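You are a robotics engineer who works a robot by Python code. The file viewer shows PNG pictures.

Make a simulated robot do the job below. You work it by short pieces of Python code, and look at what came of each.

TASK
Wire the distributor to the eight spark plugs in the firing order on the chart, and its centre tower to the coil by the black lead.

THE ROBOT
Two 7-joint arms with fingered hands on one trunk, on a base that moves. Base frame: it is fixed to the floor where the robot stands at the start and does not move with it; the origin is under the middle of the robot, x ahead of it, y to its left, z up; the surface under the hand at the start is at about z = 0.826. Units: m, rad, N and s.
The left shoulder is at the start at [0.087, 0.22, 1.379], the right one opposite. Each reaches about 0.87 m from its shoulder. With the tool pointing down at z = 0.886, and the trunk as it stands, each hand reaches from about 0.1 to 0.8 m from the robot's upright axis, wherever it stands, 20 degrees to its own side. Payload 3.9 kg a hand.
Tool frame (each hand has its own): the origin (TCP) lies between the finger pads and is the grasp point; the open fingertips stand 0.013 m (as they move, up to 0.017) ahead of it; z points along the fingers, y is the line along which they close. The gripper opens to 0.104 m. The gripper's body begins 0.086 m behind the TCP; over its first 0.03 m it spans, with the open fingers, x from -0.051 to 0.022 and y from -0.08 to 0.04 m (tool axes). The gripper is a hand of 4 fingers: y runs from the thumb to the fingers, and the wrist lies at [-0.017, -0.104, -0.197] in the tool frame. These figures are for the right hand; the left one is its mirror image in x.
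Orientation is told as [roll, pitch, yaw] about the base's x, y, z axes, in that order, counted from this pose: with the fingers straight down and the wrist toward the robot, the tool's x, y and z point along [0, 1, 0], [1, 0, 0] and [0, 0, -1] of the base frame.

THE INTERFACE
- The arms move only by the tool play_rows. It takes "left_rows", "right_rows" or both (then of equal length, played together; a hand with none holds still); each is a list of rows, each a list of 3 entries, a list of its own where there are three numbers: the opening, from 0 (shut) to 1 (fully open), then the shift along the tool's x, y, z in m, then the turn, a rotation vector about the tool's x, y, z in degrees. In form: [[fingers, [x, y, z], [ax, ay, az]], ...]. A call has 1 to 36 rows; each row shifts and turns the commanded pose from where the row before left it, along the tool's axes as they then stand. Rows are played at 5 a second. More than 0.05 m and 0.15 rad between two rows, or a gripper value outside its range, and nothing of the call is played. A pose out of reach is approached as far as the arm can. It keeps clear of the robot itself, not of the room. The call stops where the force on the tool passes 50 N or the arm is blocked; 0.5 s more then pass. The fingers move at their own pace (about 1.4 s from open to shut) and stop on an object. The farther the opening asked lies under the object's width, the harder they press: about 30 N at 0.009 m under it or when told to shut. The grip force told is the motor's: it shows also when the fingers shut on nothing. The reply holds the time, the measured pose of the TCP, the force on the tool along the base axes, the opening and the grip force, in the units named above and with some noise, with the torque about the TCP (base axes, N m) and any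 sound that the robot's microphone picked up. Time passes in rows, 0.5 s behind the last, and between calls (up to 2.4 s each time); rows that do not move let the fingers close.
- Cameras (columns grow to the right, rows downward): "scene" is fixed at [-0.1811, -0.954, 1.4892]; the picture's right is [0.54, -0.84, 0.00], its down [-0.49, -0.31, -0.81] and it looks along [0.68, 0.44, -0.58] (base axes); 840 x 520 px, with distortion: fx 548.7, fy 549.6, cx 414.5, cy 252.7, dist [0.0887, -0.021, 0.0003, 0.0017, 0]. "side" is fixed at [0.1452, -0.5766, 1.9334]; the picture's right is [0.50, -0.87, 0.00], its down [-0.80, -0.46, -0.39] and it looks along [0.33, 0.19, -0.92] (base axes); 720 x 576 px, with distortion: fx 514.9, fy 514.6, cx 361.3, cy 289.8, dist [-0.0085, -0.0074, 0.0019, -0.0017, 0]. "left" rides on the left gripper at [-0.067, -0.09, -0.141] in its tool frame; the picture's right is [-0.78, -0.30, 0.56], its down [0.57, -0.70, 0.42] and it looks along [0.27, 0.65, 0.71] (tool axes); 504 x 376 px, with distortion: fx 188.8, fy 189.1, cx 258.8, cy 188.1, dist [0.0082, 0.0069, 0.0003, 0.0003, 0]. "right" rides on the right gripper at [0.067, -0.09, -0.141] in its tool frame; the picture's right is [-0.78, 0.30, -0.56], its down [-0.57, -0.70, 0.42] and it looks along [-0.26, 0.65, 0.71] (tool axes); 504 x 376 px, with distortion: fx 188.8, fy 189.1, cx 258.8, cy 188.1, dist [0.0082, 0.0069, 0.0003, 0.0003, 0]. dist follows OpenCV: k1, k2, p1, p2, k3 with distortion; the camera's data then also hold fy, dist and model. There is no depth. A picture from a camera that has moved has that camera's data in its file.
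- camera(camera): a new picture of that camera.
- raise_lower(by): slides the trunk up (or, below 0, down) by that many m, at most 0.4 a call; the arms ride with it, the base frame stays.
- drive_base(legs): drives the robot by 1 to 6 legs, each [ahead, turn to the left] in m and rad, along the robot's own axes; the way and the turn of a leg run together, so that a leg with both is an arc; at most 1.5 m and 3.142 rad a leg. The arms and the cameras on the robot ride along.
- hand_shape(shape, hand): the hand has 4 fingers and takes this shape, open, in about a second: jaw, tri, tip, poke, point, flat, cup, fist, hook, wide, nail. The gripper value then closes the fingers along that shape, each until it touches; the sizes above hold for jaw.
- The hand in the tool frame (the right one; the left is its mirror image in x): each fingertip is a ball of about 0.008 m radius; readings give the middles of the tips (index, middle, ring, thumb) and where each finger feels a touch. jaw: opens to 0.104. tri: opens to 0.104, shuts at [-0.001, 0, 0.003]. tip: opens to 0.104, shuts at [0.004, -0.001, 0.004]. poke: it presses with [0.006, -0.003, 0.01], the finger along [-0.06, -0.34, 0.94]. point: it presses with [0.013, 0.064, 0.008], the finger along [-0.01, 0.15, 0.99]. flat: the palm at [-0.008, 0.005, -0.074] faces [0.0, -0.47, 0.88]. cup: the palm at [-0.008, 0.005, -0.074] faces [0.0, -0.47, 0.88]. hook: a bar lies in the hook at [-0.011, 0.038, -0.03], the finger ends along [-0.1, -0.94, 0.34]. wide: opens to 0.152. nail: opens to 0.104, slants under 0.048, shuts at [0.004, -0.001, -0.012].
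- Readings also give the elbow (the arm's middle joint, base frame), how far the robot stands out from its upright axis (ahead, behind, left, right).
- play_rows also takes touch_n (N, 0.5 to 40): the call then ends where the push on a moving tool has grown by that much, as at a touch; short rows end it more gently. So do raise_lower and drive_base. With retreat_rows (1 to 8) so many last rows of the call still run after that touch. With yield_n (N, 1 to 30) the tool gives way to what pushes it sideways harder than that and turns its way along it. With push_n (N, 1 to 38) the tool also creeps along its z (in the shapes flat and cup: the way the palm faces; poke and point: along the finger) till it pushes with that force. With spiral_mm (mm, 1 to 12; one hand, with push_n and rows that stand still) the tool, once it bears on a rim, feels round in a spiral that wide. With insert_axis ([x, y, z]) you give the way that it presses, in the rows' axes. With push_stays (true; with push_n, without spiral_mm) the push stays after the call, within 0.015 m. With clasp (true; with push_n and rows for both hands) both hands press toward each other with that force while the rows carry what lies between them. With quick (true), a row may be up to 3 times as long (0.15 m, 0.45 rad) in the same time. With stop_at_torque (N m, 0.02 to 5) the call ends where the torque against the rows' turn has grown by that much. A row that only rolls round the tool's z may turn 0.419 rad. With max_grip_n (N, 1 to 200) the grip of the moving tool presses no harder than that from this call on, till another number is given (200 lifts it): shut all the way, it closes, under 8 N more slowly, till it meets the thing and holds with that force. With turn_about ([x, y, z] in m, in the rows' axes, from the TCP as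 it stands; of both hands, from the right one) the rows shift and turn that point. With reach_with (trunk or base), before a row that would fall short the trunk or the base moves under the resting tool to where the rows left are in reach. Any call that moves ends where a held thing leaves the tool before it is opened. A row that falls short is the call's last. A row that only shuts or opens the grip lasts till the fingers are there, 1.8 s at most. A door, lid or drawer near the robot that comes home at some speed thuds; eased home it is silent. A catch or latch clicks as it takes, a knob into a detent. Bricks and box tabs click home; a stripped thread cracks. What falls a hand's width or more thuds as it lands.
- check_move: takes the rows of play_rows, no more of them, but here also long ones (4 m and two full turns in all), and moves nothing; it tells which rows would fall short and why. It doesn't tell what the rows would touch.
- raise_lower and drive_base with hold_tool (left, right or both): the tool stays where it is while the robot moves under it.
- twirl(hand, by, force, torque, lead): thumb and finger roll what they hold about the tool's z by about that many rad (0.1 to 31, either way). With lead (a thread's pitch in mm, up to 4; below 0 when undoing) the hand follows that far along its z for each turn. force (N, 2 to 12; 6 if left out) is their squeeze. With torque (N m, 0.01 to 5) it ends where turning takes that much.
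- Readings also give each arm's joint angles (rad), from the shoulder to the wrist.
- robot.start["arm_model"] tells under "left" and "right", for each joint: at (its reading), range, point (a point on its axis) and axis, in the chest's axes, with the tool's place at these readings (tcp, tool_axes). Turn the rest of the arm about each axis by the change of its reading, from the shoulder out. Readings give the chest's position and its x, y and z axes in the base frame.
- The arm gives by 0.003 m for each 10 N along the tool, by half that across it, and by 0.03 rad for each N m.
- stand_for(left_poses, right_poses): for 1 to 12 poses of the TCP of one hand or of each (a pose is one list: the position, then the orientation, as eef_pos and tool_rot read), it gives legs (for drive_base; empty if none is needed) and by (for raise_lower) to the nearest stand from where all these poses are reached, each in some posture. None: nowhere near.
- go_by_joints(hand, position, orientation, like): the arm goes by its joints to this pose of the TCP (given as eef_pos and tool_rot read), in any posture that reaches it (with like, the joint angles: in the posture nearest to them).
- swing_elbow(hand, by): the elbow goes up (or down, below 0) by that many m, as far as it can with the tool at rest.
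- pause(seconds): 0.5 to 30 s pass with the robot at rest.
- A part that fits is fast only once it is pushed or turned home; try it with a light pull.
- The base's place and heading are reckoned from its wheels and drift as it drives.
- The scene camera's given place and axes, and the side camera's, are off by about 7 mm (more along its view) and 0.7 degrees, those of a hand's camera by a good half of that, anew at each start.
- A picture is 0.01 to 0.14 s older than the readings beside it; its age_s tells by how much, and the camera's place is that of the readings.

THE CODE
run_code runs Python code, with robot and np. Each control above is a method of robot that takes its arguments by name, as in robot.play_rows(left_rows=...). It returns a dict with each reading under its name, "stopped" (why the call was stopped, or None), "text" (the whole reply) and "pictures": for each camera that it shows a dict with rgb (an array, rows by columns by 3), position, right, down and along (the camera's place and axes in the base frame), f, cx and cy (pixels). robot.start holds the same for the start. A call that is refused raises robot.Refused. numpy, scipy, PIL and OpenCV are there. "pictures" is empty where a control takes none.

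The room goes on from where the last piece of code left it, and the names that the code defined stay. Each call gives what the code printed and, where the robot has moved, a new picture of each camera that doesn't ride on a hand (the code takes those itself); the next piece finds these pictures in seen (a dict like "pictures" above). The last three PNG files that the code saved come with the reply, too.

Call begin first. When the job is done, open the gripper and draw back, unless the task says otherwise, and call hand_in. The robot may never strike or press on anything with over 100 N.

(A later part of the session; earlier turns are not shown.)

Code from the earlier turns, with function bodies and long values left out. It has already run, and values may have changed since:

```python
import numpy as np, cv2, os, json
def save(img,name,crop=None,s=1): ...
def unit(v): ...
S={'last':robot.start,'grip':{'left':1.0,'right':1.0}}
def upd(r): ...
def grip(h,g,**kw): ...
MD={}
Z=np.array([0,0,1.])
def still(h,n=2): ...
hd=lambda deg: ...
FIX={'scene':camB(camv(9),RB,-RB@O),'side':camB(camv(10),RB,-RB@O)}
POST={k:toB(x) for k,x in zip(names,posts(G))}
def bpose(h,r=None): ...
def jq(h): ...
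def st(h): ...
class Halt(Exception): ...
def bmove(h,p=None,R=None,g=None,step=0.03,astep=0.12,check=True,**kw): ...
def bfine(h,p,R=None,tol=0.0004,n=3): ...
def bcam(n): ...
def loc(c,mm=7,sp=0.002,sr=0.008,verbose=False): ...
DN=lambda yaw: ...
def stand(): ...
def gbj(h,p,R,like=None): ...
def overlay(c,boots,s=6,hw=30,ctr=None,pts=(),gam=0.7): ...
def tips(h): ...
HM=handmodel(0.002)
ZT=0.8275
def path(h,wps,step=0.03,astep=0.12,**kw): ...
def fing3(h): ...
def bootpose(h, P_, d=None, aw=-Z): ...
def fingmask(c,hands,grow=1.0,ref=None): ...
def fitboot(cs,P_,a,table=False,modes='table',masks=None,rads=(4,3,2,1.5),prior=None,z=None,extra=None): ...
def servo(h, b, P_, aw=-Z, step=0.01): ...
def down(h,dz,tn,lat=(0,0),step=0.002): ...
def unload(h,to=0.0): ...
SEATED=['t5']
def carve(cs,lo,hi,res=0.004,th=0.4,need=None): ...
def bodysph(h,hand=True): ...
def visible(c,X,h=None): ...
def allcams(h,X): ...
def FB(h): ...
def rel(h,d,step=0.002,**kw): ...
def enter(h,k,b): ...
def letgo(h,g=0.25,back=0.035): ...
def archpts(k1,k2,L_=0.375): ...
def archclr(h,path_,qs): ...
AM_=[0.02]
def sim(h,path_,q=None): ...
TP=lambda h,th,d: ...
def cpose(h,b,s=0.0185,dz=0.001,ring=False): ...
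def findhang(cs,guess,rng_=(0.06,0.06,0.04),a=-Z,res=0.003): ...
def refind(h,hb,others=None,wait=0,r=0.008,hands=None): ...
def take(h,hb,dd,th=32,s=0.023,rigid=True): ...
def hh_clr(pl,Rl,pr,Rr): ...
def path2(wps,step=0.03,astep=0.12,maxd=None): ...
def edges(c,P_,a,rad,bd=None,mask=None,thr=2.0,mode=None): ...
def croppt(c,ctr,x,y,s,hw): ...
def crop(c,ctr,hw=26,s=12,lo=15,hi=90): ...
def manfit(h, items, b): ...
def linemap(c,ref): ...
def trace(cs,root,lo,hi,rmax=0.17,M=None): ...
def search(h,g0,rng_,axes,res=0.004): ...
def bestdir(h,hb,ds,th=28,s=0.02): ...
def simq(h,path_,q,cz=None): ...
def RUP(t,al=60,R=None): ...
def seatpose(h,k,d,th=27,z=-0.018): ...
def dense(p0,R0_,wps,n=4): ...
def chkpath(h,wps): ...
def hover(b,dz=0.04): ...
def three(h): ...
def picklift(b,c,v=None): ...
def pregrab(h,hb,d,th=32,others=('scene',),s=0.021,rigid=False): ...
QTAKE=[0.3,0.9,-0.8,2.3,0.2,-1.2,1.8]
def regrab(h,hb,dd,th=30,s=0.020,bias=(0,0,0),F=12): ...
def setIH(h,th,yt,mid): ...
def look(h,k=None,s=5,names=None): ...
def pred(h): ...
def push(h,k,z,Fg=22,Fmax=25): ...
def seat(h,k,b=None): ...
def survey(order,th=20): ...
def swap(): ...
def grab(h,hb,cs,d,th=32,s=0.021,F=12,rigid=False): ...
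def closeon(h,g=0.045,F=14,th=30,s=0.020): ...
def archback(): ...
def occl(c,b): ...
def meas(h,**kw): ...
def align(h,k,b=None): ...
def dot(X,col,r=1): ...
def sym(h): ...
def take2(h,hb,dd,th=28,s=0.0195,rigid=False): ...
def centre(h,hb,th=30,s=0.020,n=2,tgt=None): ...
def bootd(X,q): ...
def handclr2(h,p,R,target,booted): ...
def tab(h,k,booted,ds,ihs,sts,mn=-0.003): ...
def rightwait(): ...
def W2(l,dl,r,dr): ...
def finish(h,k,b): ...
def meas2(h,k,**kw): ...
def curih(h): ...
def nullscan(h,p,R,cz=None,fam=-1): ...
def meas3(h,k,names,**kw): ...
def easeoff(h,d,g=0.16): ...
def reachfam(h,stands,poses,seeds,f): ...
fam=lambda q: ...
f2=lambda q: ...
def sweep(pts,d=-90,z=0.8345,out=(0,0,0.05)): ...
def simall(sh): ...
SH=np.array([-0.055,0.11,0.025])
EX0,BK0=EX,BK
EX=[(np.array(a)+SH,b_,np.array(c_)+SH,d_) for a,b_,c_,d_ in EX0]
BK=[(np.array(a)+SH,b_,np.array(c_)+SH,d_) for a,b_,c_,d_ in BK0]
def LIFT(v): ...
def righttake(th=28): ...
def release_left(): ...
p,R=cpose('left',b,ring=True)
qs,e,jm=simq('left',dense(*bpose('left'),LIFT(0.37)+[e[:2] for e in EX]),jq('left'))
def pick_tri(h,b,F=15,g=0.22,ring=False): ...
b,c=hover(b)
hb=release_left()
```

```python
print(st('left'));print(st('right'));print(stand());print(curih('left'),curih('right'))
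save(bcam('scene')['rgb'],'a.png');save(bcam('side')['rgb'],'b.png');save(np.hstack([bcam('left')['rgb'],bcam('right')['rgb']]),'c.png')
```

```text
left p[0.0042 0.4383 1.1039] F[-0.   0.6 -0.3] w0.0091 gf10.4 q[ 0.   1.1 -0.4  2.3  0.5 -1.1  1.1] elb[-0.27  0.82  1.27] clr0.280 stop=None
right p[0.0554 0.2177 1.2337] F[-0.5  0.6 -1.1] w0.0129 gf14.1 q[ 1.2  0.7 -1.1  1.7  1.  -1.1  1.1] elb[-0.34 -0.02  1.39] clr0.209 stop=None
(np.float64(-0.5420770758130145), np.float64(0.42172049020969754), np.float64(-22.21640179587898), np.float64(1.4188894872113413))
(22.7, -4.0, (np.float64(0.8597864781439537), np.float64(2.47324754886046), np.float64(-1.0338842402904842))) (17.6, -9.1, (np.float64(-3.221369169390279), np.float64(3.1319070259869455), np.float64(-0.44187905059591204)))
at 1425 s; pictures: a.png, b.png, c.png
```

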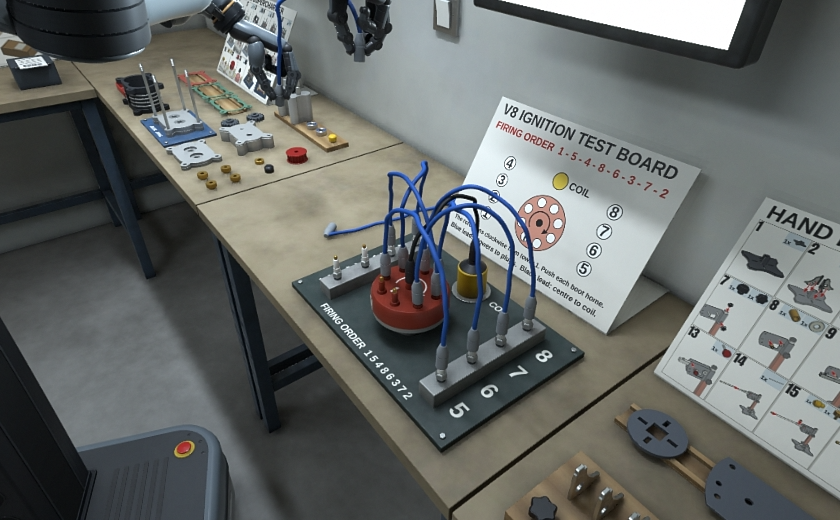

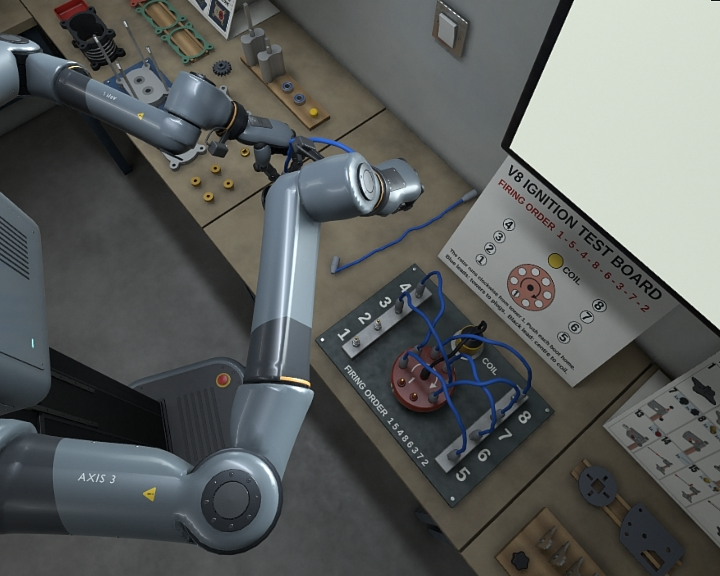

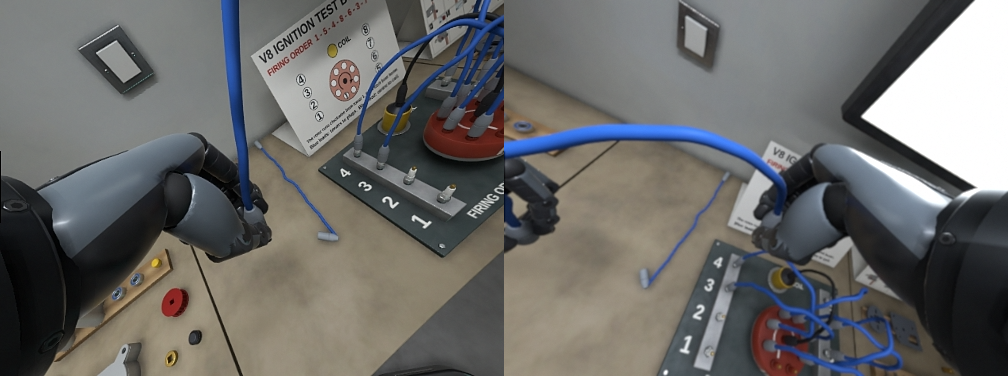

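```python
print(SEATED, {k:v.round(4) for k,v in POST.items()})
tab('right','t8',SEATED,range(-60,40,5),[curih('right')],[stand()],mn=-0.006)
tab('left','p2',SEATED+['t8'],range(-130,-30,10),[curih('left')],[stand()],mn=-0.006)
```

```text
['t5', 'p6', 'c', 'coil', 'p8', 't4', 't3', 'p4', 't6', 'p3', 'p7', 't7', 't2', 'p5'] {'p1': array([-0.0551,  0.15  ,  0.9057]), 'p2': array([0.0049, 0.15  , 0.9057]), 'p3': array([0.0649, 0.15  , 0.9057]), 'p4': array([0.1249, 0.15  , 0.9057]), 'p5': array([-0.0551, -0.15  ,  0.9057]), 'p6': array([ 0.0049, -0.15  ,  0.9057]), 'p7': array([ 0.0649, -0.15  ,  0.9057]), 'p8': array([ 0.1249, -0.15  ,  0.9057]), 't1': array([-0.0443,  0.0184,  0.9354]), 't2': array([-0.0184,  0.0443,  0.9354]), 't3': array([0.0184, 0.0443, 0.9354]), 't4': array([0.0443, 0.0184, 0.9354]), 't5': array([ 0.0443, -0.0184,  0.9354]), 't6': array([ 0.0184, -0.0443,  0.9354]), 't7': array([-0.0184, -0.0443,  0.9354]), 't8': array([-0.0443, -0.0184,  0.9354]), 'c': array([0.    , 0.    , 0.9415]), 'coil': array([ 0.14  , -0.    ,  0.9249])}
t8 right (17.6, -9.1) -60 -6 ('t2', 53) [-0.018  0.   ] [-1.02]
t8 right (17.6, -9.1) -55 -4 ('t2', 18) [-0.014  0.006] [-1.01]
t8 right (17.6, -9.1) -50 -5 ('t2', 18) [-0.011  0.011] [-1.]
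t8 right (17.6, -9.1) -45 -5 ('t2', 18) [-0.016  0.02 ] [0.27]
t8 right (17.6, -9.1) -40 -3 ('t2', 18) [-0.014  0.031] [0.36]
t8 right (17.6, -9.1) -35 -0 ('t2', 18) [-0.015  0.042] [0.49]
t8 right (17.6, -9.1) -30 4 ('t2', 18) [-0.01   0.053] [0.57]
t8 right (17.6, -9.1) -25 5 ('t7', 0) [-0.     0.064] [0.6]
t8 right (17.6, -9.1) -20 4 ('t1', 25) [0.008 0.074] [0.62]
t8 right (17.6, -9.1) -15 2 ('t1', 25) [0.008 0.081] [0.58]
t8 right (17.6, -9.1) -10 1 ('t1', 25) [0.006 0.084] [0.57]
t8 right (17.6, -9.1) -5 -0 ('t1', 25) [0.005 0.087] [0.61]
t8 right (17.6, -9.1) 0 -1 ('t1', 25) [0.004 0.091] [0.65]
t8 right (17.6, -9.1) 5 -1 ('t7', 3) [0.002 0.094] [0.69]
t8 right (17.6, -9.1) 10 -2 ('t7', 4) [0.001 0.098] [0.76]
t8 right (17.6, -9.1) 15 -2 ('t7', 4) [-0.     0.101] [0.82]
t8 right (17.6, -9.1) 20 -2 ('t7', 4) [-0.001  0.104] [0.9]
t8 right (17.6, -9.1) 25 -3 ('t7', 9) [-0.003  0.107] [0.97]
t8 right (17.6, -9.1) 30 -4 ('t7', 9) [-0.004  0.11 ] [1.]
t8 right (17.6, -9.1) 35 -5 ('t7', 9) [-0.004  0.112] [1.02]
p2 left (22.7, -4.0) -130 6 ('p3', 41) [0.007 0.142] [0.84]
p2 left (22.7, -4.0) -120 6 ('p3', 41) [0.008 0.149] [0.81]
p2 left (22.7, -4.0) -110 9 ('p3', 41) [0.011 0.154] [0.79]
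p2 left (22.7, -4.0) -100 14 ('p3', 41) [0.015 0.157] [0.76]
p2 left (22.7, -4.0) -90 15 ('p3', 9) [0.015 0.16 ] [0.7]
p2 left (22.7, -4.0) -80 17 ('p3', 9) [0.016 0.161] [0.6]
p2 left (22.7, -4.0) -70 19 ('p3', 6) [0.02  0.153] [0.49]
p2 left (22.7, -4.0) -60 21 ('p3', 4) [0.024 0.137] [0.4]
p2 left (22.7, -4.0) -50 23 ('p3', 4) [0.027 0.12 ] [0.31]
p2 left (22.7, -4.0) -40 22 ('p1', 66) [0.03  0.102] [0.13]
at 1425 s; pictures: none, as the robot has not moved
```

```python
print(MD['right']['lo'].round(2),MD['right']['hi'].round(2))
print('now');nullscan('right',*bpose('right'))
for P_,d in [((-0.03,0.08,1.17),55),((-0.08,0.02,1.15),20),((-0.10,0.0,1.1),-22),(POST['t8']+[0,0,-0.018],-22)]:
    print(P_,d);nullscan('right',*bootpose('right',P_,hd(d)))
print(HM.shape);print((HM[45:]*1000).round(0))
```

```text
[-1.15 -0.4  -2.57  0.03 -2.86 -2.01 -3.  ] [2.97 2.57 2.57 2.51 2.86 2.01 3.  ]
now
  elb [-0.34  0.18  1.22] [ 0.75 -0.15 -0.25  1.58  0.12 -1.61  0.34] 0.25
  elb [-0.34  0.08  1.25] [ 0.84  0.25 -0.56  1.67  0.51 -1.51  0.68] 0.5
  elb [-0.34  0.04  1.28] [ 0.91  0.39 -0.69  1.69  0.64 -1.43  0.79] 0.58
  elb [-0.34  0.02  1.3 ] [ 0.98  0.5  -0.8   1.71  0.74 -1.36  0.88] 0.65
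  elb [-0.34 -0.    1.33] [ 1.07  0.6  -0.91  1.73  0.83 -1.27  0.96] 0.73
  elb [-0.34 -0.01  1.36] [ 1.14  0.67 -1.02  1.74  0.89 -1.21  1.02] 0.77
  elb [-0.34 -0.02  1.38] [ 1.22  0.72 -1.12  1.75  0.95 -1.13  1.08] 0.76
  elb [-0.34 -0.02  1.42] [ 1.34  0.78 -1.26  1.76  1.02 -1.04  1.14] 0.75
  elb [-0.34 -0.02  1.45] [ 1.48  0.82 -1.43  1.77  1.09 -0.93  1.21] 0.74
  elb [-0.34 -0.02  1.48] [ 1.58  0.84 -1.55  1.77  1.13 -0.85  1.26] 0.74
  elb [-0.34 -0.01  1.5 ] [ 1.69  0.84 -1.68  1.78  1.17 -0.76  1.31] 0.73
  elb [-0.34  0.    1.54] [ 1.82  0.82 -1.84  1.78  1.22 -0.66  1.37] 0.72
  elb [-0.34  0.02  1.57] [ 1.98  0.78 -2.03  1.78  1.28 -0.52  1.44] 0.53
  elb [-0.33  0.05  1.6 ] [ 2.12  0.7  -2.22  1.78  1.32 -0.37  1.53] 0.35
  elb [-0.33  0.1   1.63] [ 2.29  0.55 -2.45  1.77  1.32 -0.16  1.7 ] 0.12
(-0.03, 0.08, 1.17) 55
  elb [-0.45  0.17  1.15] [ 0.28 -0.03 -0.24  2.01 -0.13 -1.44  0.6 ] 0.37
  elb [-0.48  0.05  1.18] [ 0.35  0.42 -0.45  2.06  0.11 -1.4   1.  ] 0.45
  elb [-0.48  0.    1.21] [ 0.41  0.62 -0.56  2.08  0.22 -1.35  1.18] 0.43
  elb [-0.49 -0.03  1.23] [ 0.47  0.74 -0.63  2.1   0.27 -1.32  1.29] 0.42
  elb [-0.49 -0.05  1.27] [ 0.54  0.87 -0.73  2.11  0.33 -1.26  1.41] 0.4
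  elb [-0.48 -0.07  1.29] [ 0.61  0.95 -0.82  2.12  0.36 -1.22  1.49] 0.39
  elb [-0.48 -0.08  1.32] [ 0.69  1.03 -0.91  2.13  0.39 -1.18  1.58] 0.38
  elb [-0.48 -0.09  1.34] [ 0.79  1.11 -1.03  2.14  0.41 -1.13  1.67] 0.37
  elb [-0.47 -0.09  1.38] [ 0.94  1.19 -1.2   2.15  0.43 -1.07  1.78] 0.36
  elb [-0.47 -0.1   1.41] [ 1.09  1.24 -1.38  2.16  0.44 -1.01  1.88] 0.36
  elb [-0.46 -0.09  1.44] [ 1.24  1.26 -1.55  2.16  0.44 -0.96  1.97] 0.35
  elb [-0.45 -0.09  1.48] [ 1.46  1.27 -1.79  2.16  0.43 -0.89  2.1 ] 0.35
  elb [-0.44 -0.08  1.5 ] [ 1.63  1.25 -1.99  2.15  0.41 -0.83  2.2 ] 0.36
  elb [-0.43 -0.06  1.54] [ 1.84  1.2  -2.23  2.14  0.37 -0.75  2.37] 0.34
  elb [-0.42 -0.04  1.57] [ 1.99  1.12 -2.41  2.13  0.32 -0.69  2.52] 0.16
(-0.08, 0.02, 1.15) 20
  elb [-0.47  0.19  1.14] [ 0.19 -0.09 -0.27  1.96 -0.62 -1.51  1.07] 0.32
  elb [-0.49  0.06  1.17] [ 0.3   0.41 -0.51  2.03 -0.26 -1.68  1.46] 0.33
  elb [-0.49  0.    1.2 ] [ 0.39  0.63 -0.64  2.07 -0.08 -1.7   1.67] 0.3
  elb [-0.49 -0.03  1.24] [ 0.47  0.78 -0.75  2.1   0.05 -1.7   1.82] 0.31
  elb [-0.49 -0.05  1.27] [ 0.55  0.9  -0.85  2.13  0.14 -1.68  1.94] 0.33
  elb [-0.48 -0.08  1.32] [ 0.71  1.04 -1.03  2.16  0.27 -1.63  2.1 ] 0.35
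  elb [-0.48 -0.09  1.35] [ 0.81  1.1  -1.14  2.18  0.33 -1.6   2.18] 0.34
  elb [-0.47 -0.09  1.39] [ 1.    1.18 -1.34  2.19  0.41 -1.55  2.3 ] 0.32
  elb [-0.46 -0.09  1.41] [ 1.14  1.21 -1.49  2.21  0.46 -1.5   2.37] 0.31
  elb [-0.45 -0.09  1.46] [ 1.39  1.23 -1.77  2.22  0.52 -1.42  2.5 ] 0.29
  elb [-0.44 -0.08  1.49] [ 1.57  1.22 -1.95  2.22  0.56 -1.36  2.58] 0.29
  elb [-0.42 -0.06  1.53] [ 1.79  1.16 -2.19  2.23  0.61 -1.26  2.7 ] 0.29
  elb [-0.41 -0.04  1.56] [ 1.93  1.1  -2.34  2.22  0.65 -1.19  2.78] 0.23
(-0.1, 0.0, 1.1) -22
  elb [-0.43  0.17  1.16] [ 0.34 -0.05 -0.33  1.58 -0.83 -1.88  1.8 ] 0.13
[-0.0443 -0.0184  0.9174] -22
  elb [-0.4   0.16  1.18] [ 0.5  -0.06 -0.33  0.84 -0.72 -1.47  2.25] 0.35
  elb [-0.39  0.08  1.2 ] [ 0.65  0.28 -0.99  0.99 -0.01 -1.62  2.52] 0.39
  elb [-0.38  0.05  1.23] [ 0.77  0.38 -1.24  1.05  0.25 -1.63  2.65] 0.35
  elb [-0.36  0.04  1.26] [ 0.88  0.44 -1.46  1.09  0.46 -1.6   2.76] 0.24
  elb [-0.35  0.03  1.28] [ 0.99  0.47 -1.64  1.14  0.63 -1.56  2.86] 0.14
(79, 4)
[[ -10.    8.  -28.   11.]
 [ -10.    0.  -28.   11.]
 [ -10.    0.  -28.   11.]
 [ -10.   -1.  -32.   10.]
 [ -11.   -2.  -36.   10.]
 [ -11.   -3.  -41.    9.]
 [ -11.   -4.  -45.    8.]
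 [ -25.  -60. -125.   22.]
 [ -28.  -38. -113.   20.]
 [ -30.  -17. -102.   17.]
 [ -33.    5.  -90.   14.]
 [ -36.   26.  -78.   12.]
 [ -36.   26.  -78.   12.]
 [ -35.   26.  -67.   12.]
 [ -34.   25.  -55.   12.]
 [ -32.   25.  -44.   12.]
 [ -31.   24.  -33.   12.]
 [ -31.   24.  -33.   12.]
 [ -30.   17.  -34.   12.]
 [ -30.    9.  -35.   12.]
 [ -29.    2.  -36.   11.]
 [ -28.   -6.  -38.   11.]
 [ -28.   -6.  -38.   11.]
 [ -28.   -7.  -42.   10.]
 [ -29.   -7.  -46.   10.]
 [ -30.   -8.  -50.    9.]
 [ -30.   -8.  -54.    8.]
 [ -17.  -65. -145.   40.]
 [ -17.  -84. -171.   45.]
 [ -17. -104. -197.   50.]
 [  69.  -99. -148.   17.]
 [  53.  -91. -150.   15.]
 [  36.  -83. -153.   14.]
 [  20.  -75. -155.   12.]]
at 1425 s; pictures: none, as the robot has not moved
```

```python
AM_[0]=0.0
path2([W2((0.02,0.36,1.08),-110,(-0.04,0.12,1.17),60)],step=0.025,astep=0.1,maxd=0.30)
print(st('right'));print(st('left'))
upd(robot.swing_elbow(hand='right',by=-0.17));print(S['last']['text'][:200]);print(st('right'))
W=[W2((0.02,0.27,1.03),-118,(-0.11,0.04,1.07),25),W2((0.03,0.24,1.0),-122,(-0.10,0.0,0.99),-10),W2((0.04,0.245,0.99),-125,POST['t8']+[0,0,0.027],-22)]
print(chkpath('right',[w[2:] for w in W]+[bootpose('right',POST['t8']+[0,0,-0.02],hd(-22))])[:400]);print(chkpath('left',[w[:2] for w in W])[:400])
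for h,s_ in(('left',slice(0,2)),('right',slice(2,4))):
    pp=dense(*bpose(h),[w[s_] for w in W]);qs,e,jm=simq(h,pp,jq(h));print(h,e,jm,qs[-1].round(1),[np.round(archclr(h,[a],[b]),3).tolist() for a,b in zip(pp,qs)])
print([round(hh_clr(*w),3) for w in W])
```

```text
right p[-0.0408  0.1259  1.1932] F[ 1.5  0.1 -0.4] w0.0129 gf13.5 q[ 0.8  1.1 -1.1  2.2  0.4 -1.1  1.7] elb[-0.47 -0.09  1.35] clr0.342 stop=None
left p[0.0198 0.3611 1.099 ] F[0.4 0.  0. ] w0.0091 gf9.9 q[ 0.1  0.9 -0.5  2.1  0.5 -0.9  1.1] elb[-0.25  0.78  1.23] clr0.273 stop=None
t: 1428.2
left_eef_pos: [0.5582, -0.2289, 1.1014]
left_tool_rot: [-0.393, -0.074, -0.699]
left_force: [0.0, 0.1, 0.2]
left_ft_torque: [0.04, 0.0, 0.0]
left_grip_width: 0.0095
left_finger_force: 9.6
le
right p[-0.0419  0.1245  1.1924] F[0.1 0.4 0.3] w0.0115 gf13.8 q[ 0.4  0.5 -0.5  2.1  0.2 -1.4  1. ] elb[-0.48  0.04  1.18] clr0.342 stop=None
every row is in reach
right fingertips at the last pose, as now bent (base frame): [[0.375, -0.578, 0.939], [0.36, -0.568, 0.933], [0.348, -0.523, 0.988], [0.384, -0.556, 0.934]]
every row is in reach
left fingertips at the last pose, as now bent (base frame): [[0.536, -0.358, 1.012], [0.551, -0.348, 1.005], [0.575, -0.306, 1.06], [0.528, -0.332, 1.008]]
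left 0.0003587660548257384 0.4274364611656951 [ 0.5  0.6 -0.8  1.7  0.6 -0.7  0.8] [[0.194, 0.362], [0.169, 0.339], [0.144, 0.315], [0.119, 0.292], [0.109, 0.282], [0.099, 0.272], [0.089, 0.262], [0.079, 0.252], [0.079, 0.251], [0.079, 0.25], [0.079, 0.249], [0.079, 0.248]]
right 6.916451364416014e-05 0.37294038454071243 [ 0.5  0.  -0.5  1.  -0.6 -1.6  2.2] [[0.106, 0.288], [0.098, 0.277], [0.074, 0.265], [0.065, 0.253], [0.055, 0.233], [0.051, 0.211], [0.054, 0.187], [0.059, 0.161], [0.045, 0.145], [0.03, 0.126], [0.014, 0.104], [-0.0, 0.082]]
[np.float64(0.132), np.float64(0.102), np.float64(0.105)]
at 1428 s; pictures: scene, side
```

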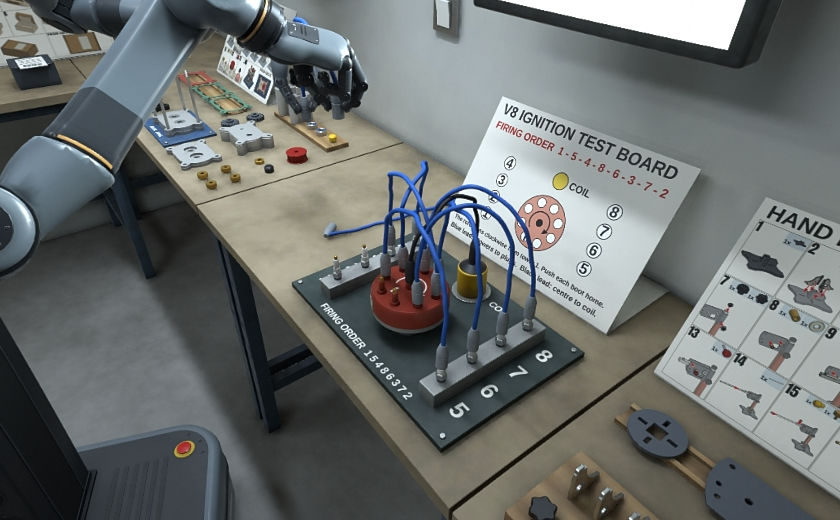

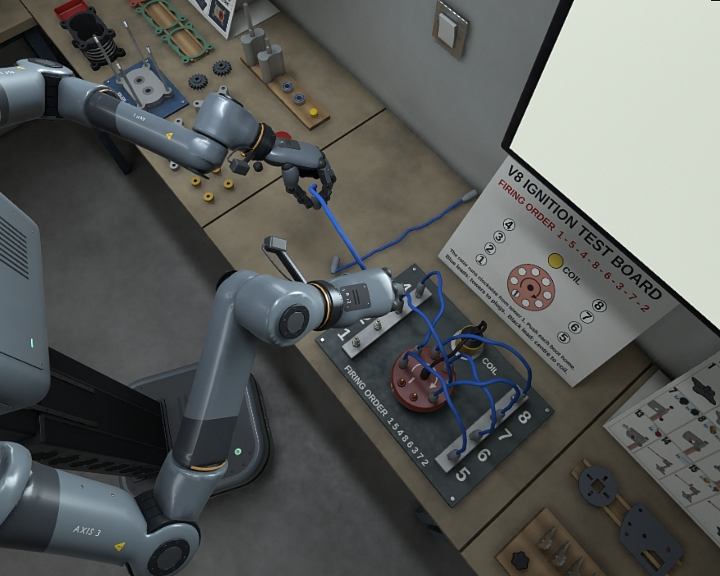

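```python
path2(W[:2],step=0.025,astep=0.1,maxd=0.30)
for h in('right','left'): print(st(h),fing3(h))
b,cs=meas3('right','t8',['scene','left'])
save(np.hstack([bcam('left')['rgb'],bcam('right')['rgb']]),'c.png')
```

```text
right p[-0.0914  0.0034  1.0092] F[-0.6  0.1 -0.3] w0.0114 gf14.1 q[ 0.2  0.2 -0.6  1.5 -0.6 -1.6  2. ] elb[-0.49  0.11  1.14] clr0.164 stop=None w0.0114 gf14.1 tips [8.2, 9.6, 3.4][-11.0, 12.6, 3.0][-0.3, -12.9, 2.5] touch [2.8, 6.2, 1.6][-8.8, 9.4, 2.7]None[-1.9, -7.1, 1.3]
left p[0.0285 0.242  1.0198] F[-0.5 -1.3  0.2] w0.0103 gf10.0 q[ 0.4  0.6 -0.8  1.7  0.5 -0.8  0.9] elb[-0.21  0.67  1.2 ] clr0.230 stop=None w0.0103 gf10.0 tips [-8.4, 12.6, 4.0][11.4, 11.7, 2.9][0.4, -13.0, 2.5] touch [-4.5, 8.3, 3.0][8.0, 8.0, 4.9]None[-1.0, -7.6, 3.8]
right boot [-0.0973  0.0025  0.9886] axis [-0.017  0.047 -0.999] theta 19.2 ytilt -11.6 mid [-5.6  3.4 -2.2] [(28, 0.23, True), (15, 0.09, False), (29, 0.21, False)] [12, None, 45] [ 1.9 -3.3  2.6]
 off [-0.053   0.0209  0.0533]
at 1432 s; pictures: scene, side, b.png, c.png
```

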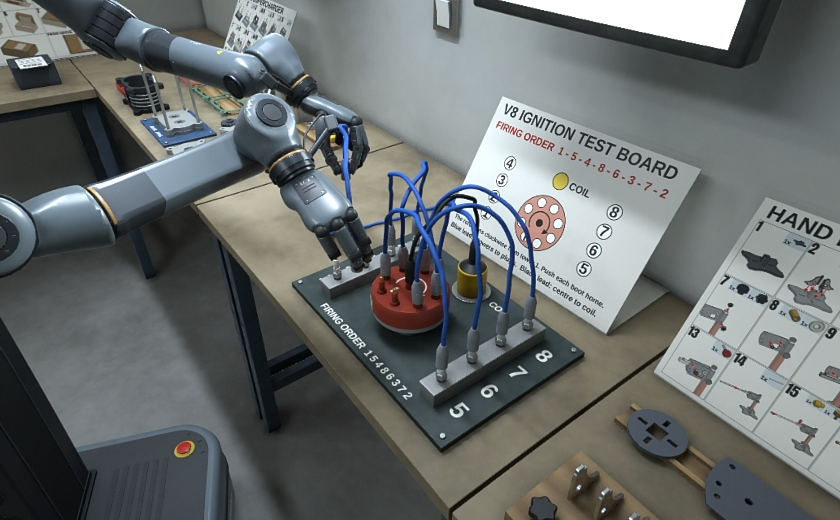

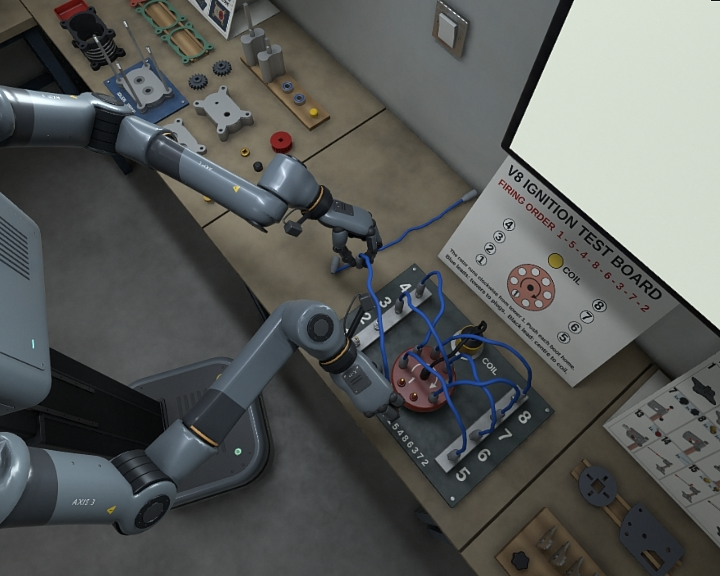

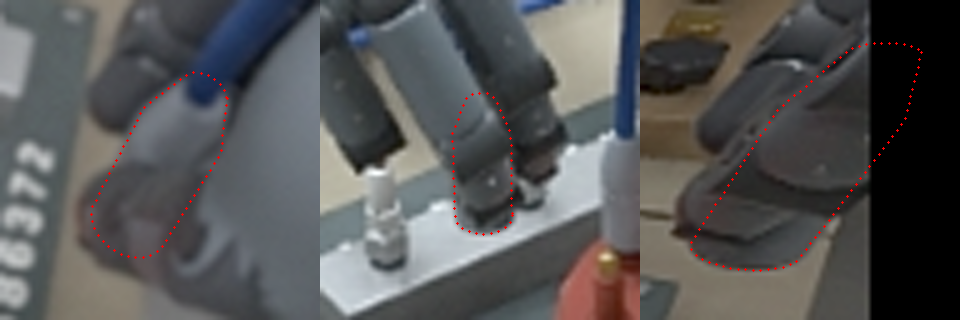

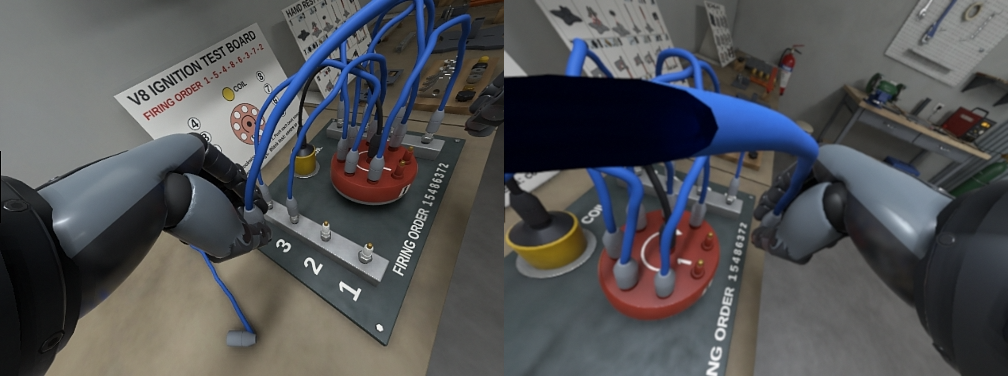

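```python
setIH('right',19,-10.5,(-3,2.6,-1.5))
AM_[0]=-0.015
path2([W2((0.045,0.225,0.995),-135,POST['t8']+[-0.008,0.002,0.027],-20)],step=0.012,astep=0.06,maxd=0.30)
for h in('right','left'): print(st(h),fing3(h))
b,cs=meas3('right','t8',['scene','left'])
save(np.hstack([bcam('left')['rgb'],bcam('right')['rgb']]),'c.png')
```

```text
right p[-0.0507 -0.0155  0.9835] F[-0.1 -0.5 -0.3] w0.0114 gf14.0 q[ 0.4  0.1 -0.5  1.1 -0.5 -1.6  2.2] elb[-0.42  0.13  1.17] clr0.128 stop=None w0.0114 gf14.0 tips [8.2, 9.6, 3.4][-11.0, 12.6, 3.0][-0.3, -12.9, 2.5] touch [3.5, 7.1, 1.1][-9.1, 8.5, 3.4]None[-2.3, -7.1, 0.6]
left p[0.0432 0.2268 1.0155] F[0.2 1.  1. ] w0.0102 gf10.1 q[ 0.6  0.7 -0.9  1.6  0.9 -0.7  0.6] elb[-0.17  0.66  1.23] clr0.222 stop=None w0.0102 gf10.1 tips [-8.4, 12.6, 4.0][11.4, 11.7, 2.9][0.7, -13.8, 2.5] touch [-4.6, 7.3, 1.9][8.1, 8.6, 3.1]None[-0.2, -7.7, 3.1]
right boot [-0.0551 -0.0157  0.9618] axis [-0.006  0.02  -1.   ] theta 19.7 ytilt -11.2 mid [-3.9  1.7 -0.4] [(27, 0.31, True), (14, 0.28, False), (25, 0.12, False)] [8, None, 43] [ 0.6 -1.2  0.5]
 off [-0.0107  0.0027  0.0264]
at 1435 s; pictures: scene, side, b.png, c.png
```

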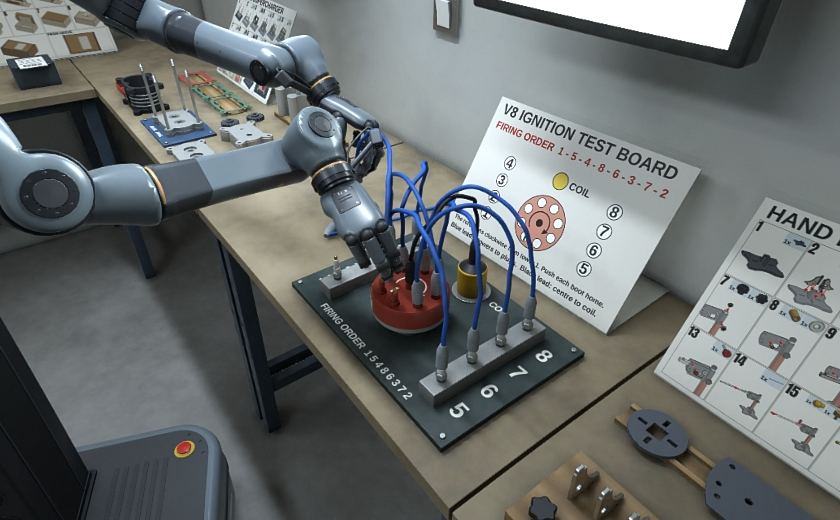

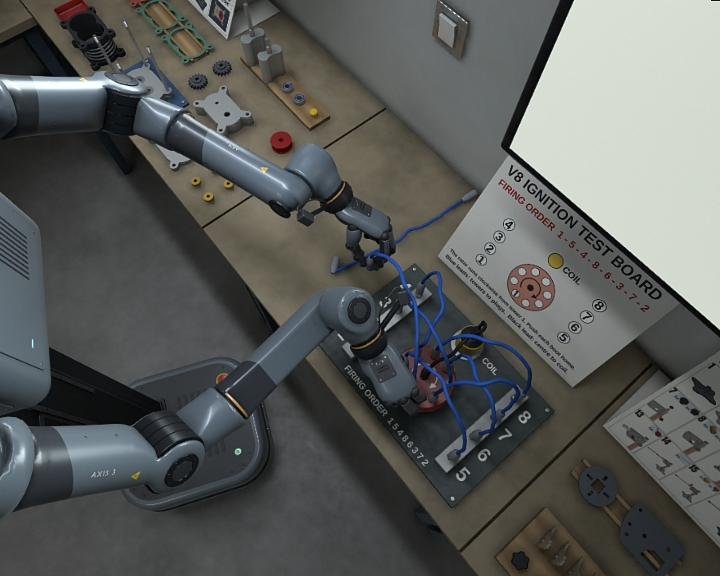

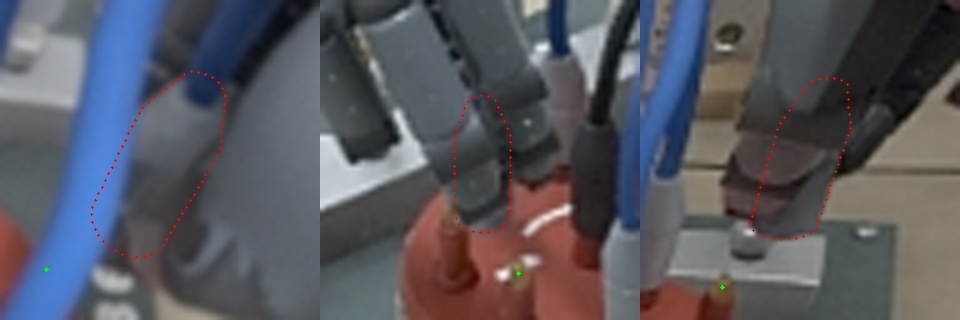

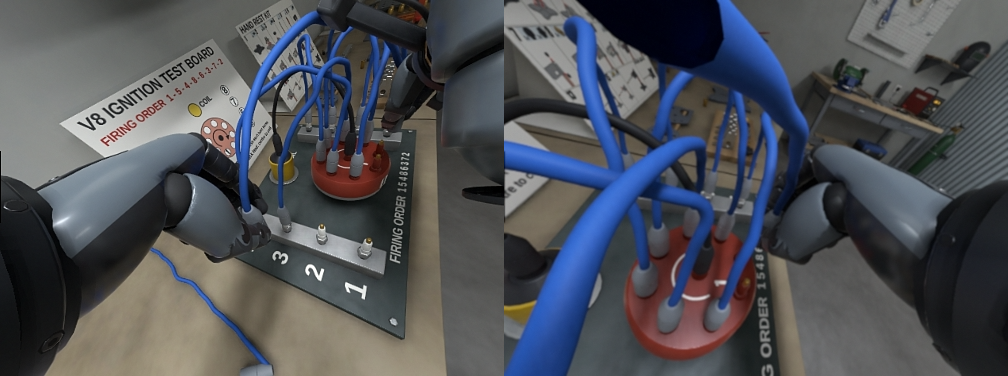

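```python
servo('right',b,POST['t8']+[0,0,0.012],step=0.006)
print(st('right'),fing3('right'))
def meas4(h,k,names,prior=[.0015,.0015,.001,.03,.03]):
    # fit with the other cameras only (own camera hidden by a cable)
    p,R=bpose(h);cs=[bcam(n) if n in FIX else loc(bcam(n)) for n in names];b0=S['b'];b=fitboot(cs,*b0,modes='any',masks=[fingmask(c,[h],0.7,b0) for c in cs],rads=(3,2,1.5),prior=prior)
    print('off',(b[0]-POST[k]).round(4),b[1].round(3),S['fit']);save(np.hstack([overlay(c,[b],8,28,pts=[POST[k]]) for c in cs]),'b.png');return b,cs
S['b']=(POST['t8']+[0,0,0.012],-Z);b,cs=meas4('right','t8',['scene','left'])
_=look('right','t8',names=['scene','left'])
```

```text
right p[-0.0403 -0.019   0.9676] F[-0.   0.3 -0.6] w0.0116 gf14.2 q[ 0.5  0.1 -0.6  1.  -0.5 -1.6  2.3] elb[-0.41  0.13  1.17] clr0.110 stop=None w0.0116 gf14.2 tips [7.9, 11.0, 3.3][-11.0, 12.6, 3.0][-0.7, -10.6, 2.3] touch [3.2, 7.2, 1.5][-9.5, 9.1, 2.7]None[-2.7, -6.4, 1.0]
off [ 0.0002 -0.0011  0.0119] [ 0.013 -0.012 -1.   ] [(12, 0.28, False), (25, 0.23, False)]
pred [-0.0442 -0.0196  0.9447] [-0.003 -0.004 -1.   ] [ 0.0001 -0.0013  0.0093] 5
at 1436 s; pictures: scene, side, b.png, a.png
```

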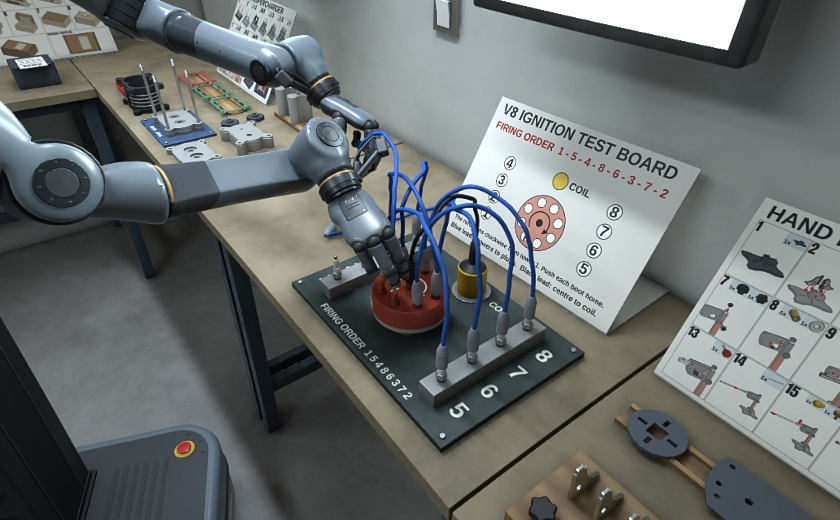

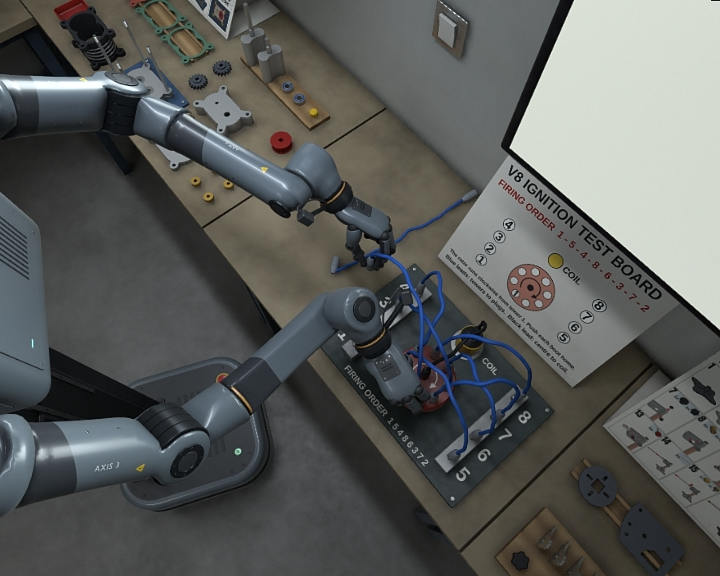

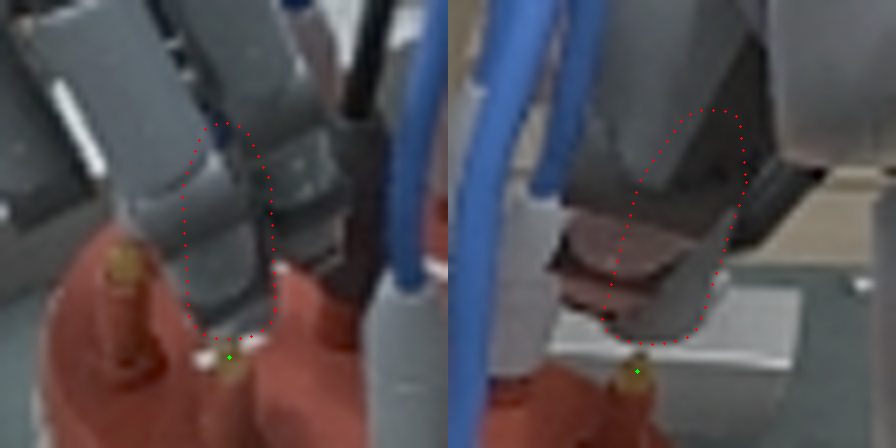

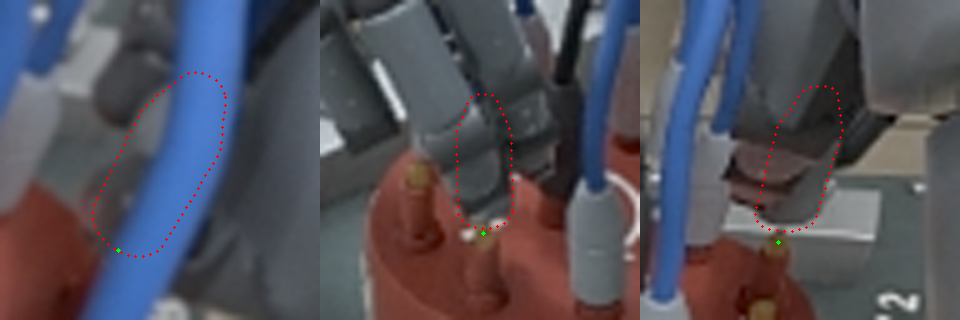

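```python
finish('right','t8',b)
print(st('right'));print(st('left'),fing3('left'))
```

```text
handclr (np.float64(0.003471674408763066), 't7', 0)
entered to -0.0084 [-0.6 -0.6  0.2] []
 push z -0.0133 [ 0.5 -0.1  7.4] []
 push z -0.0137 [ 0.1 -0.8 10.5] []
 push z -0.0152 [-0.2 -2.  16.4] []
 push z -0.0197 [ 0.5 -1.2 12.7] ['heard: snap']
 unload [ 2.8 -2.5 -0.3]
 pull [-1.2  1.7 -2.8] rise 0.0015 unload [ 0.4 -0.8  0.9]
w0.0094 gf22.3 tips [7.3, 7.9, 3.1][-11.1, 13.1, 4.9][0.2, -9.3, 0.4] touch [3.0, 7.0, 0.5][-8.9, 9.8, 2.9]None[-1.6, -5.8, 1.5]
right p[-0.0402 -0.0171  0.937 ] F[ 0.4 -0.8  0.9] w0.0094 gf22.3 q[ 0.5  0.1 -0.6  0.9 -0.6 -1.5  2.3] elb[-0.4   0.14  1.18] clr0.077 stop=None
left p[0.0438 0.2264 1.014 ] F[-0.6  0.5 -0.1] w0.0108 gf9.8 q[ 0.6  0.7 -0.9  1.6  0.9 -0.7  0.6] elb[-0.17  0.66  1.23] clr0.222 stop=None w0.0108 gf9.8 tips [-8.4, 12.6, 4.0][10.4, 11.9, 2.3][0.0, -13.4, 2.0] touch [-4.7, 7.6, 2.2][8.8, 7.8, 4.8]None[-0.6, -6.7, 3.0]
at 1451 s; pictures: scene, side, a.png
```

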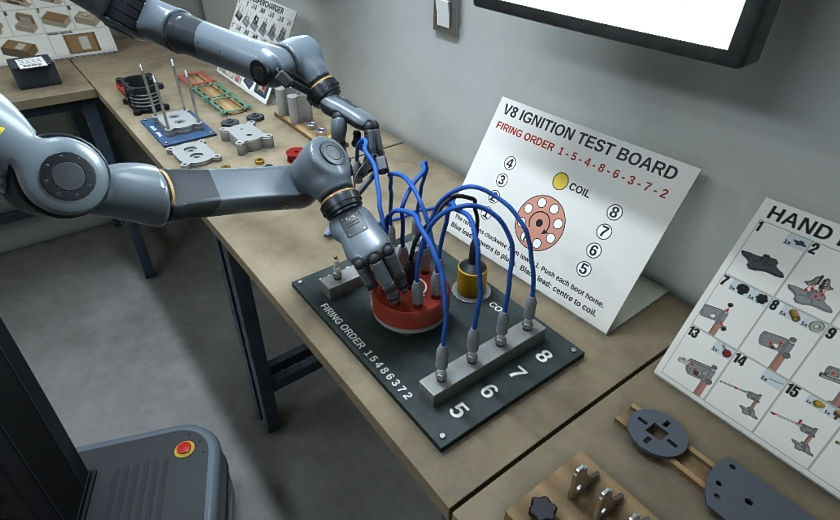

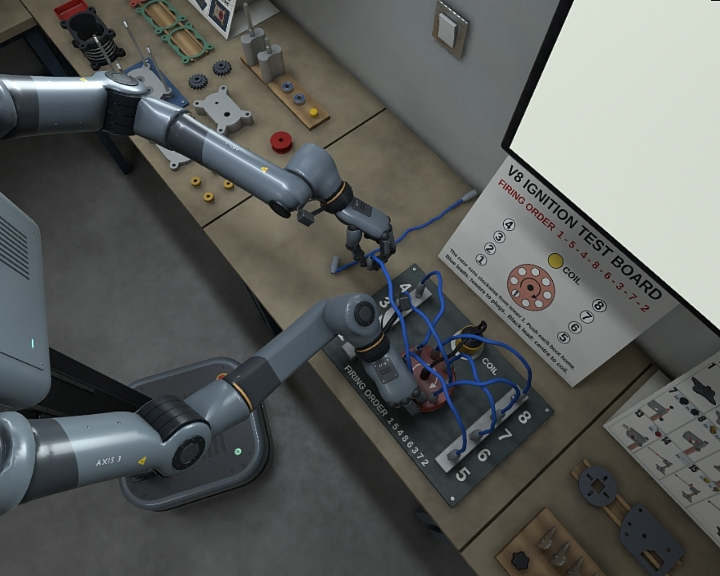

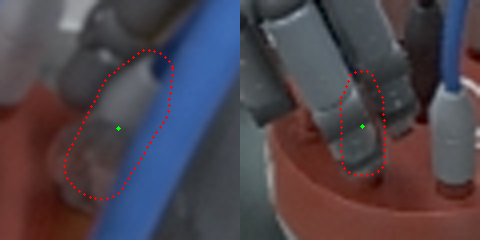

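```python
easeoff('right',-20,g=0.16)
p,R=bpose('right')
r,_=rel('right',-0.02*R[:,2]-0.045*hd(-15),0.008,touch_n=3.5);print(st('right'),fing3('left'))
save(np.hstack([bcam('left')['rgb'],bcam('right')['rgb']]),'c.png')
```

```text
w0.0179 gf0.0 tips [7.9, 13.0, 2.7][-10.2, 17.9, 4.8][1.3, -12.6, 2.6] touch [2.4, 8.9, -0.1]NoneNoneNone [ 2.1 -0.7 -0.6]
right p[-0.0415 -0.0146  0.9426] F[ 1.1 -1.9  0.3] w0.0174 gf0.1 q[ 0.5  0.1 -0.6  0.9 -0.6 -1.5  2.3] elb[-0.41  0.14  1.17] clr0.084 stop=stopped in row 3 (right hand): the force on the tool changed by as much as was asked; the commanded pose now lies on the row's line, as far along as the tool got
Traceback (most recent call last):
  File "code208", line 1, in <module>
    easeoff('right',-20,g=0.16)
    ~~~~~~~^^^^^^^^^^^^^^^^^^^^
  File "code179", line 4, in easeoff
    if r['stopped']: raise Halt('touch')
                     ^^^^^^^^^^^^^^^^^^^
Halt: touch
at 1454 s; pictures: scene, side
```

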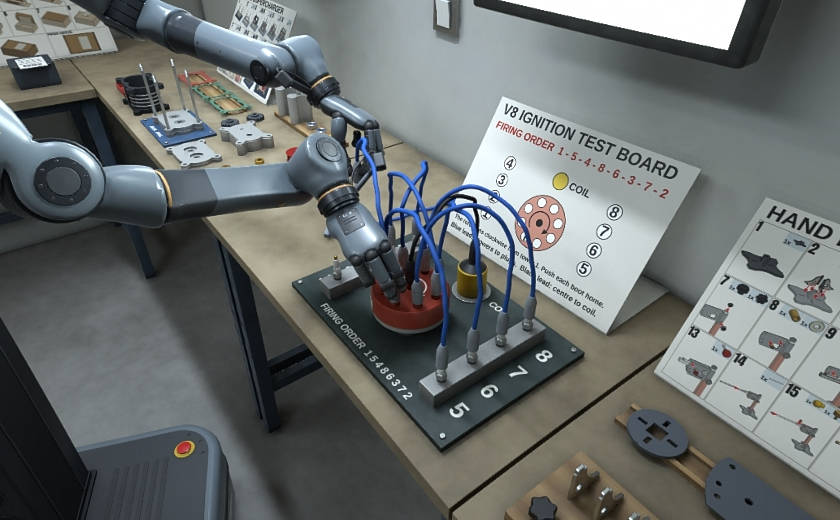

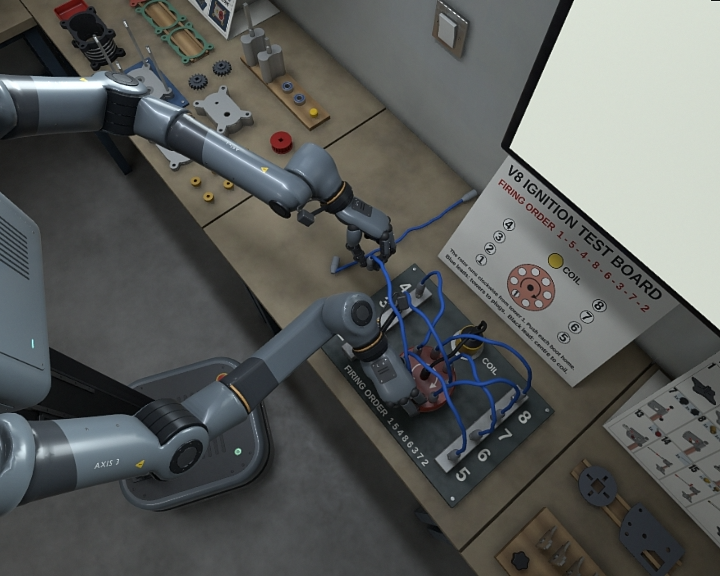

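```python
print(fing3('right'))
p,R=bpose('right');rel('right',0.002*R[:,1]+[0,0,0.002]);grip('right',0.22);print(fing3('right'),FB('right').round(1))
r,_=rel('right',-0.025*R[:,2]-0.008*hd(-20)+0.002*R[:,1],0.005,touch_n=3.5);print(st('right'),fing3('right'))
if not r['stopped']:
    r,_=rel('right',-0.02*R[:,2]-0.045*hd(-15),0.008,touch_n=3.5);print(st('right'),fing3('left'))
save(np.hstack([bcam('left')['rgb'],bcam('right')['rgb']]),'c.png')
```

```text
w0.0174 gf0.1 tips [7.9, 13.0, 2.7][-11.0, 16.3, 3.7][-0.1, -14.2, 2.2] touch [4.8, 10.2, 0.7][-6.8, 10.2, 4.6]None[-1.9, -6.9, 2.3]
w0.021 gf0.0 tips [8.4, 16.4, 3.7][-11.3, 19.1, 3.6][-0.6, -19.9, 3.6] touch NoneNoneNoneNone [0.1 0.5 0. ]
right p[-0.0585 -0.006   0.9667] F[ 0.1 -1.1 -0.5] w0.021 gf0.0 q[ 0.4  0.1 -0.6  1.1 -0.6 -1.6  2.3] elb[-0.43  0.14  1.16] clr0.108 stop=None w0.021 gf0.0 tips [8.1, 19.0, 4.3][-11.3, 19.1, 3.6][-0.6, -19.9, 3.6] touch NoneNoneNoneNone
right p[-0.0853  0.0034  0.9779] F[ 0.2 -0.  -2.1] w0.021 gf0.1 q[ 0.3  0.1 -0.6  1.3 -0.6 -1.7  2.2] elb[-0.45  0.14  1.15] clr0.122 stop=stopped in row 5 (right hand): the force on the tool changed by as much as was asked; the commanded pose now lies on the row's line, as far along as the tool got w0.0098 gf10.2 tips [-8.4, 14.5, 4.6][10.5, 12.0, 4.7][0.0, -13.4, 2.0] touch [-6.0, 9.5, 1.1][7.7, 8.5, 5.3]None[-0.6, -6.7, 2.6]
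at 1459 s; pictures: scene, side, c.png
```

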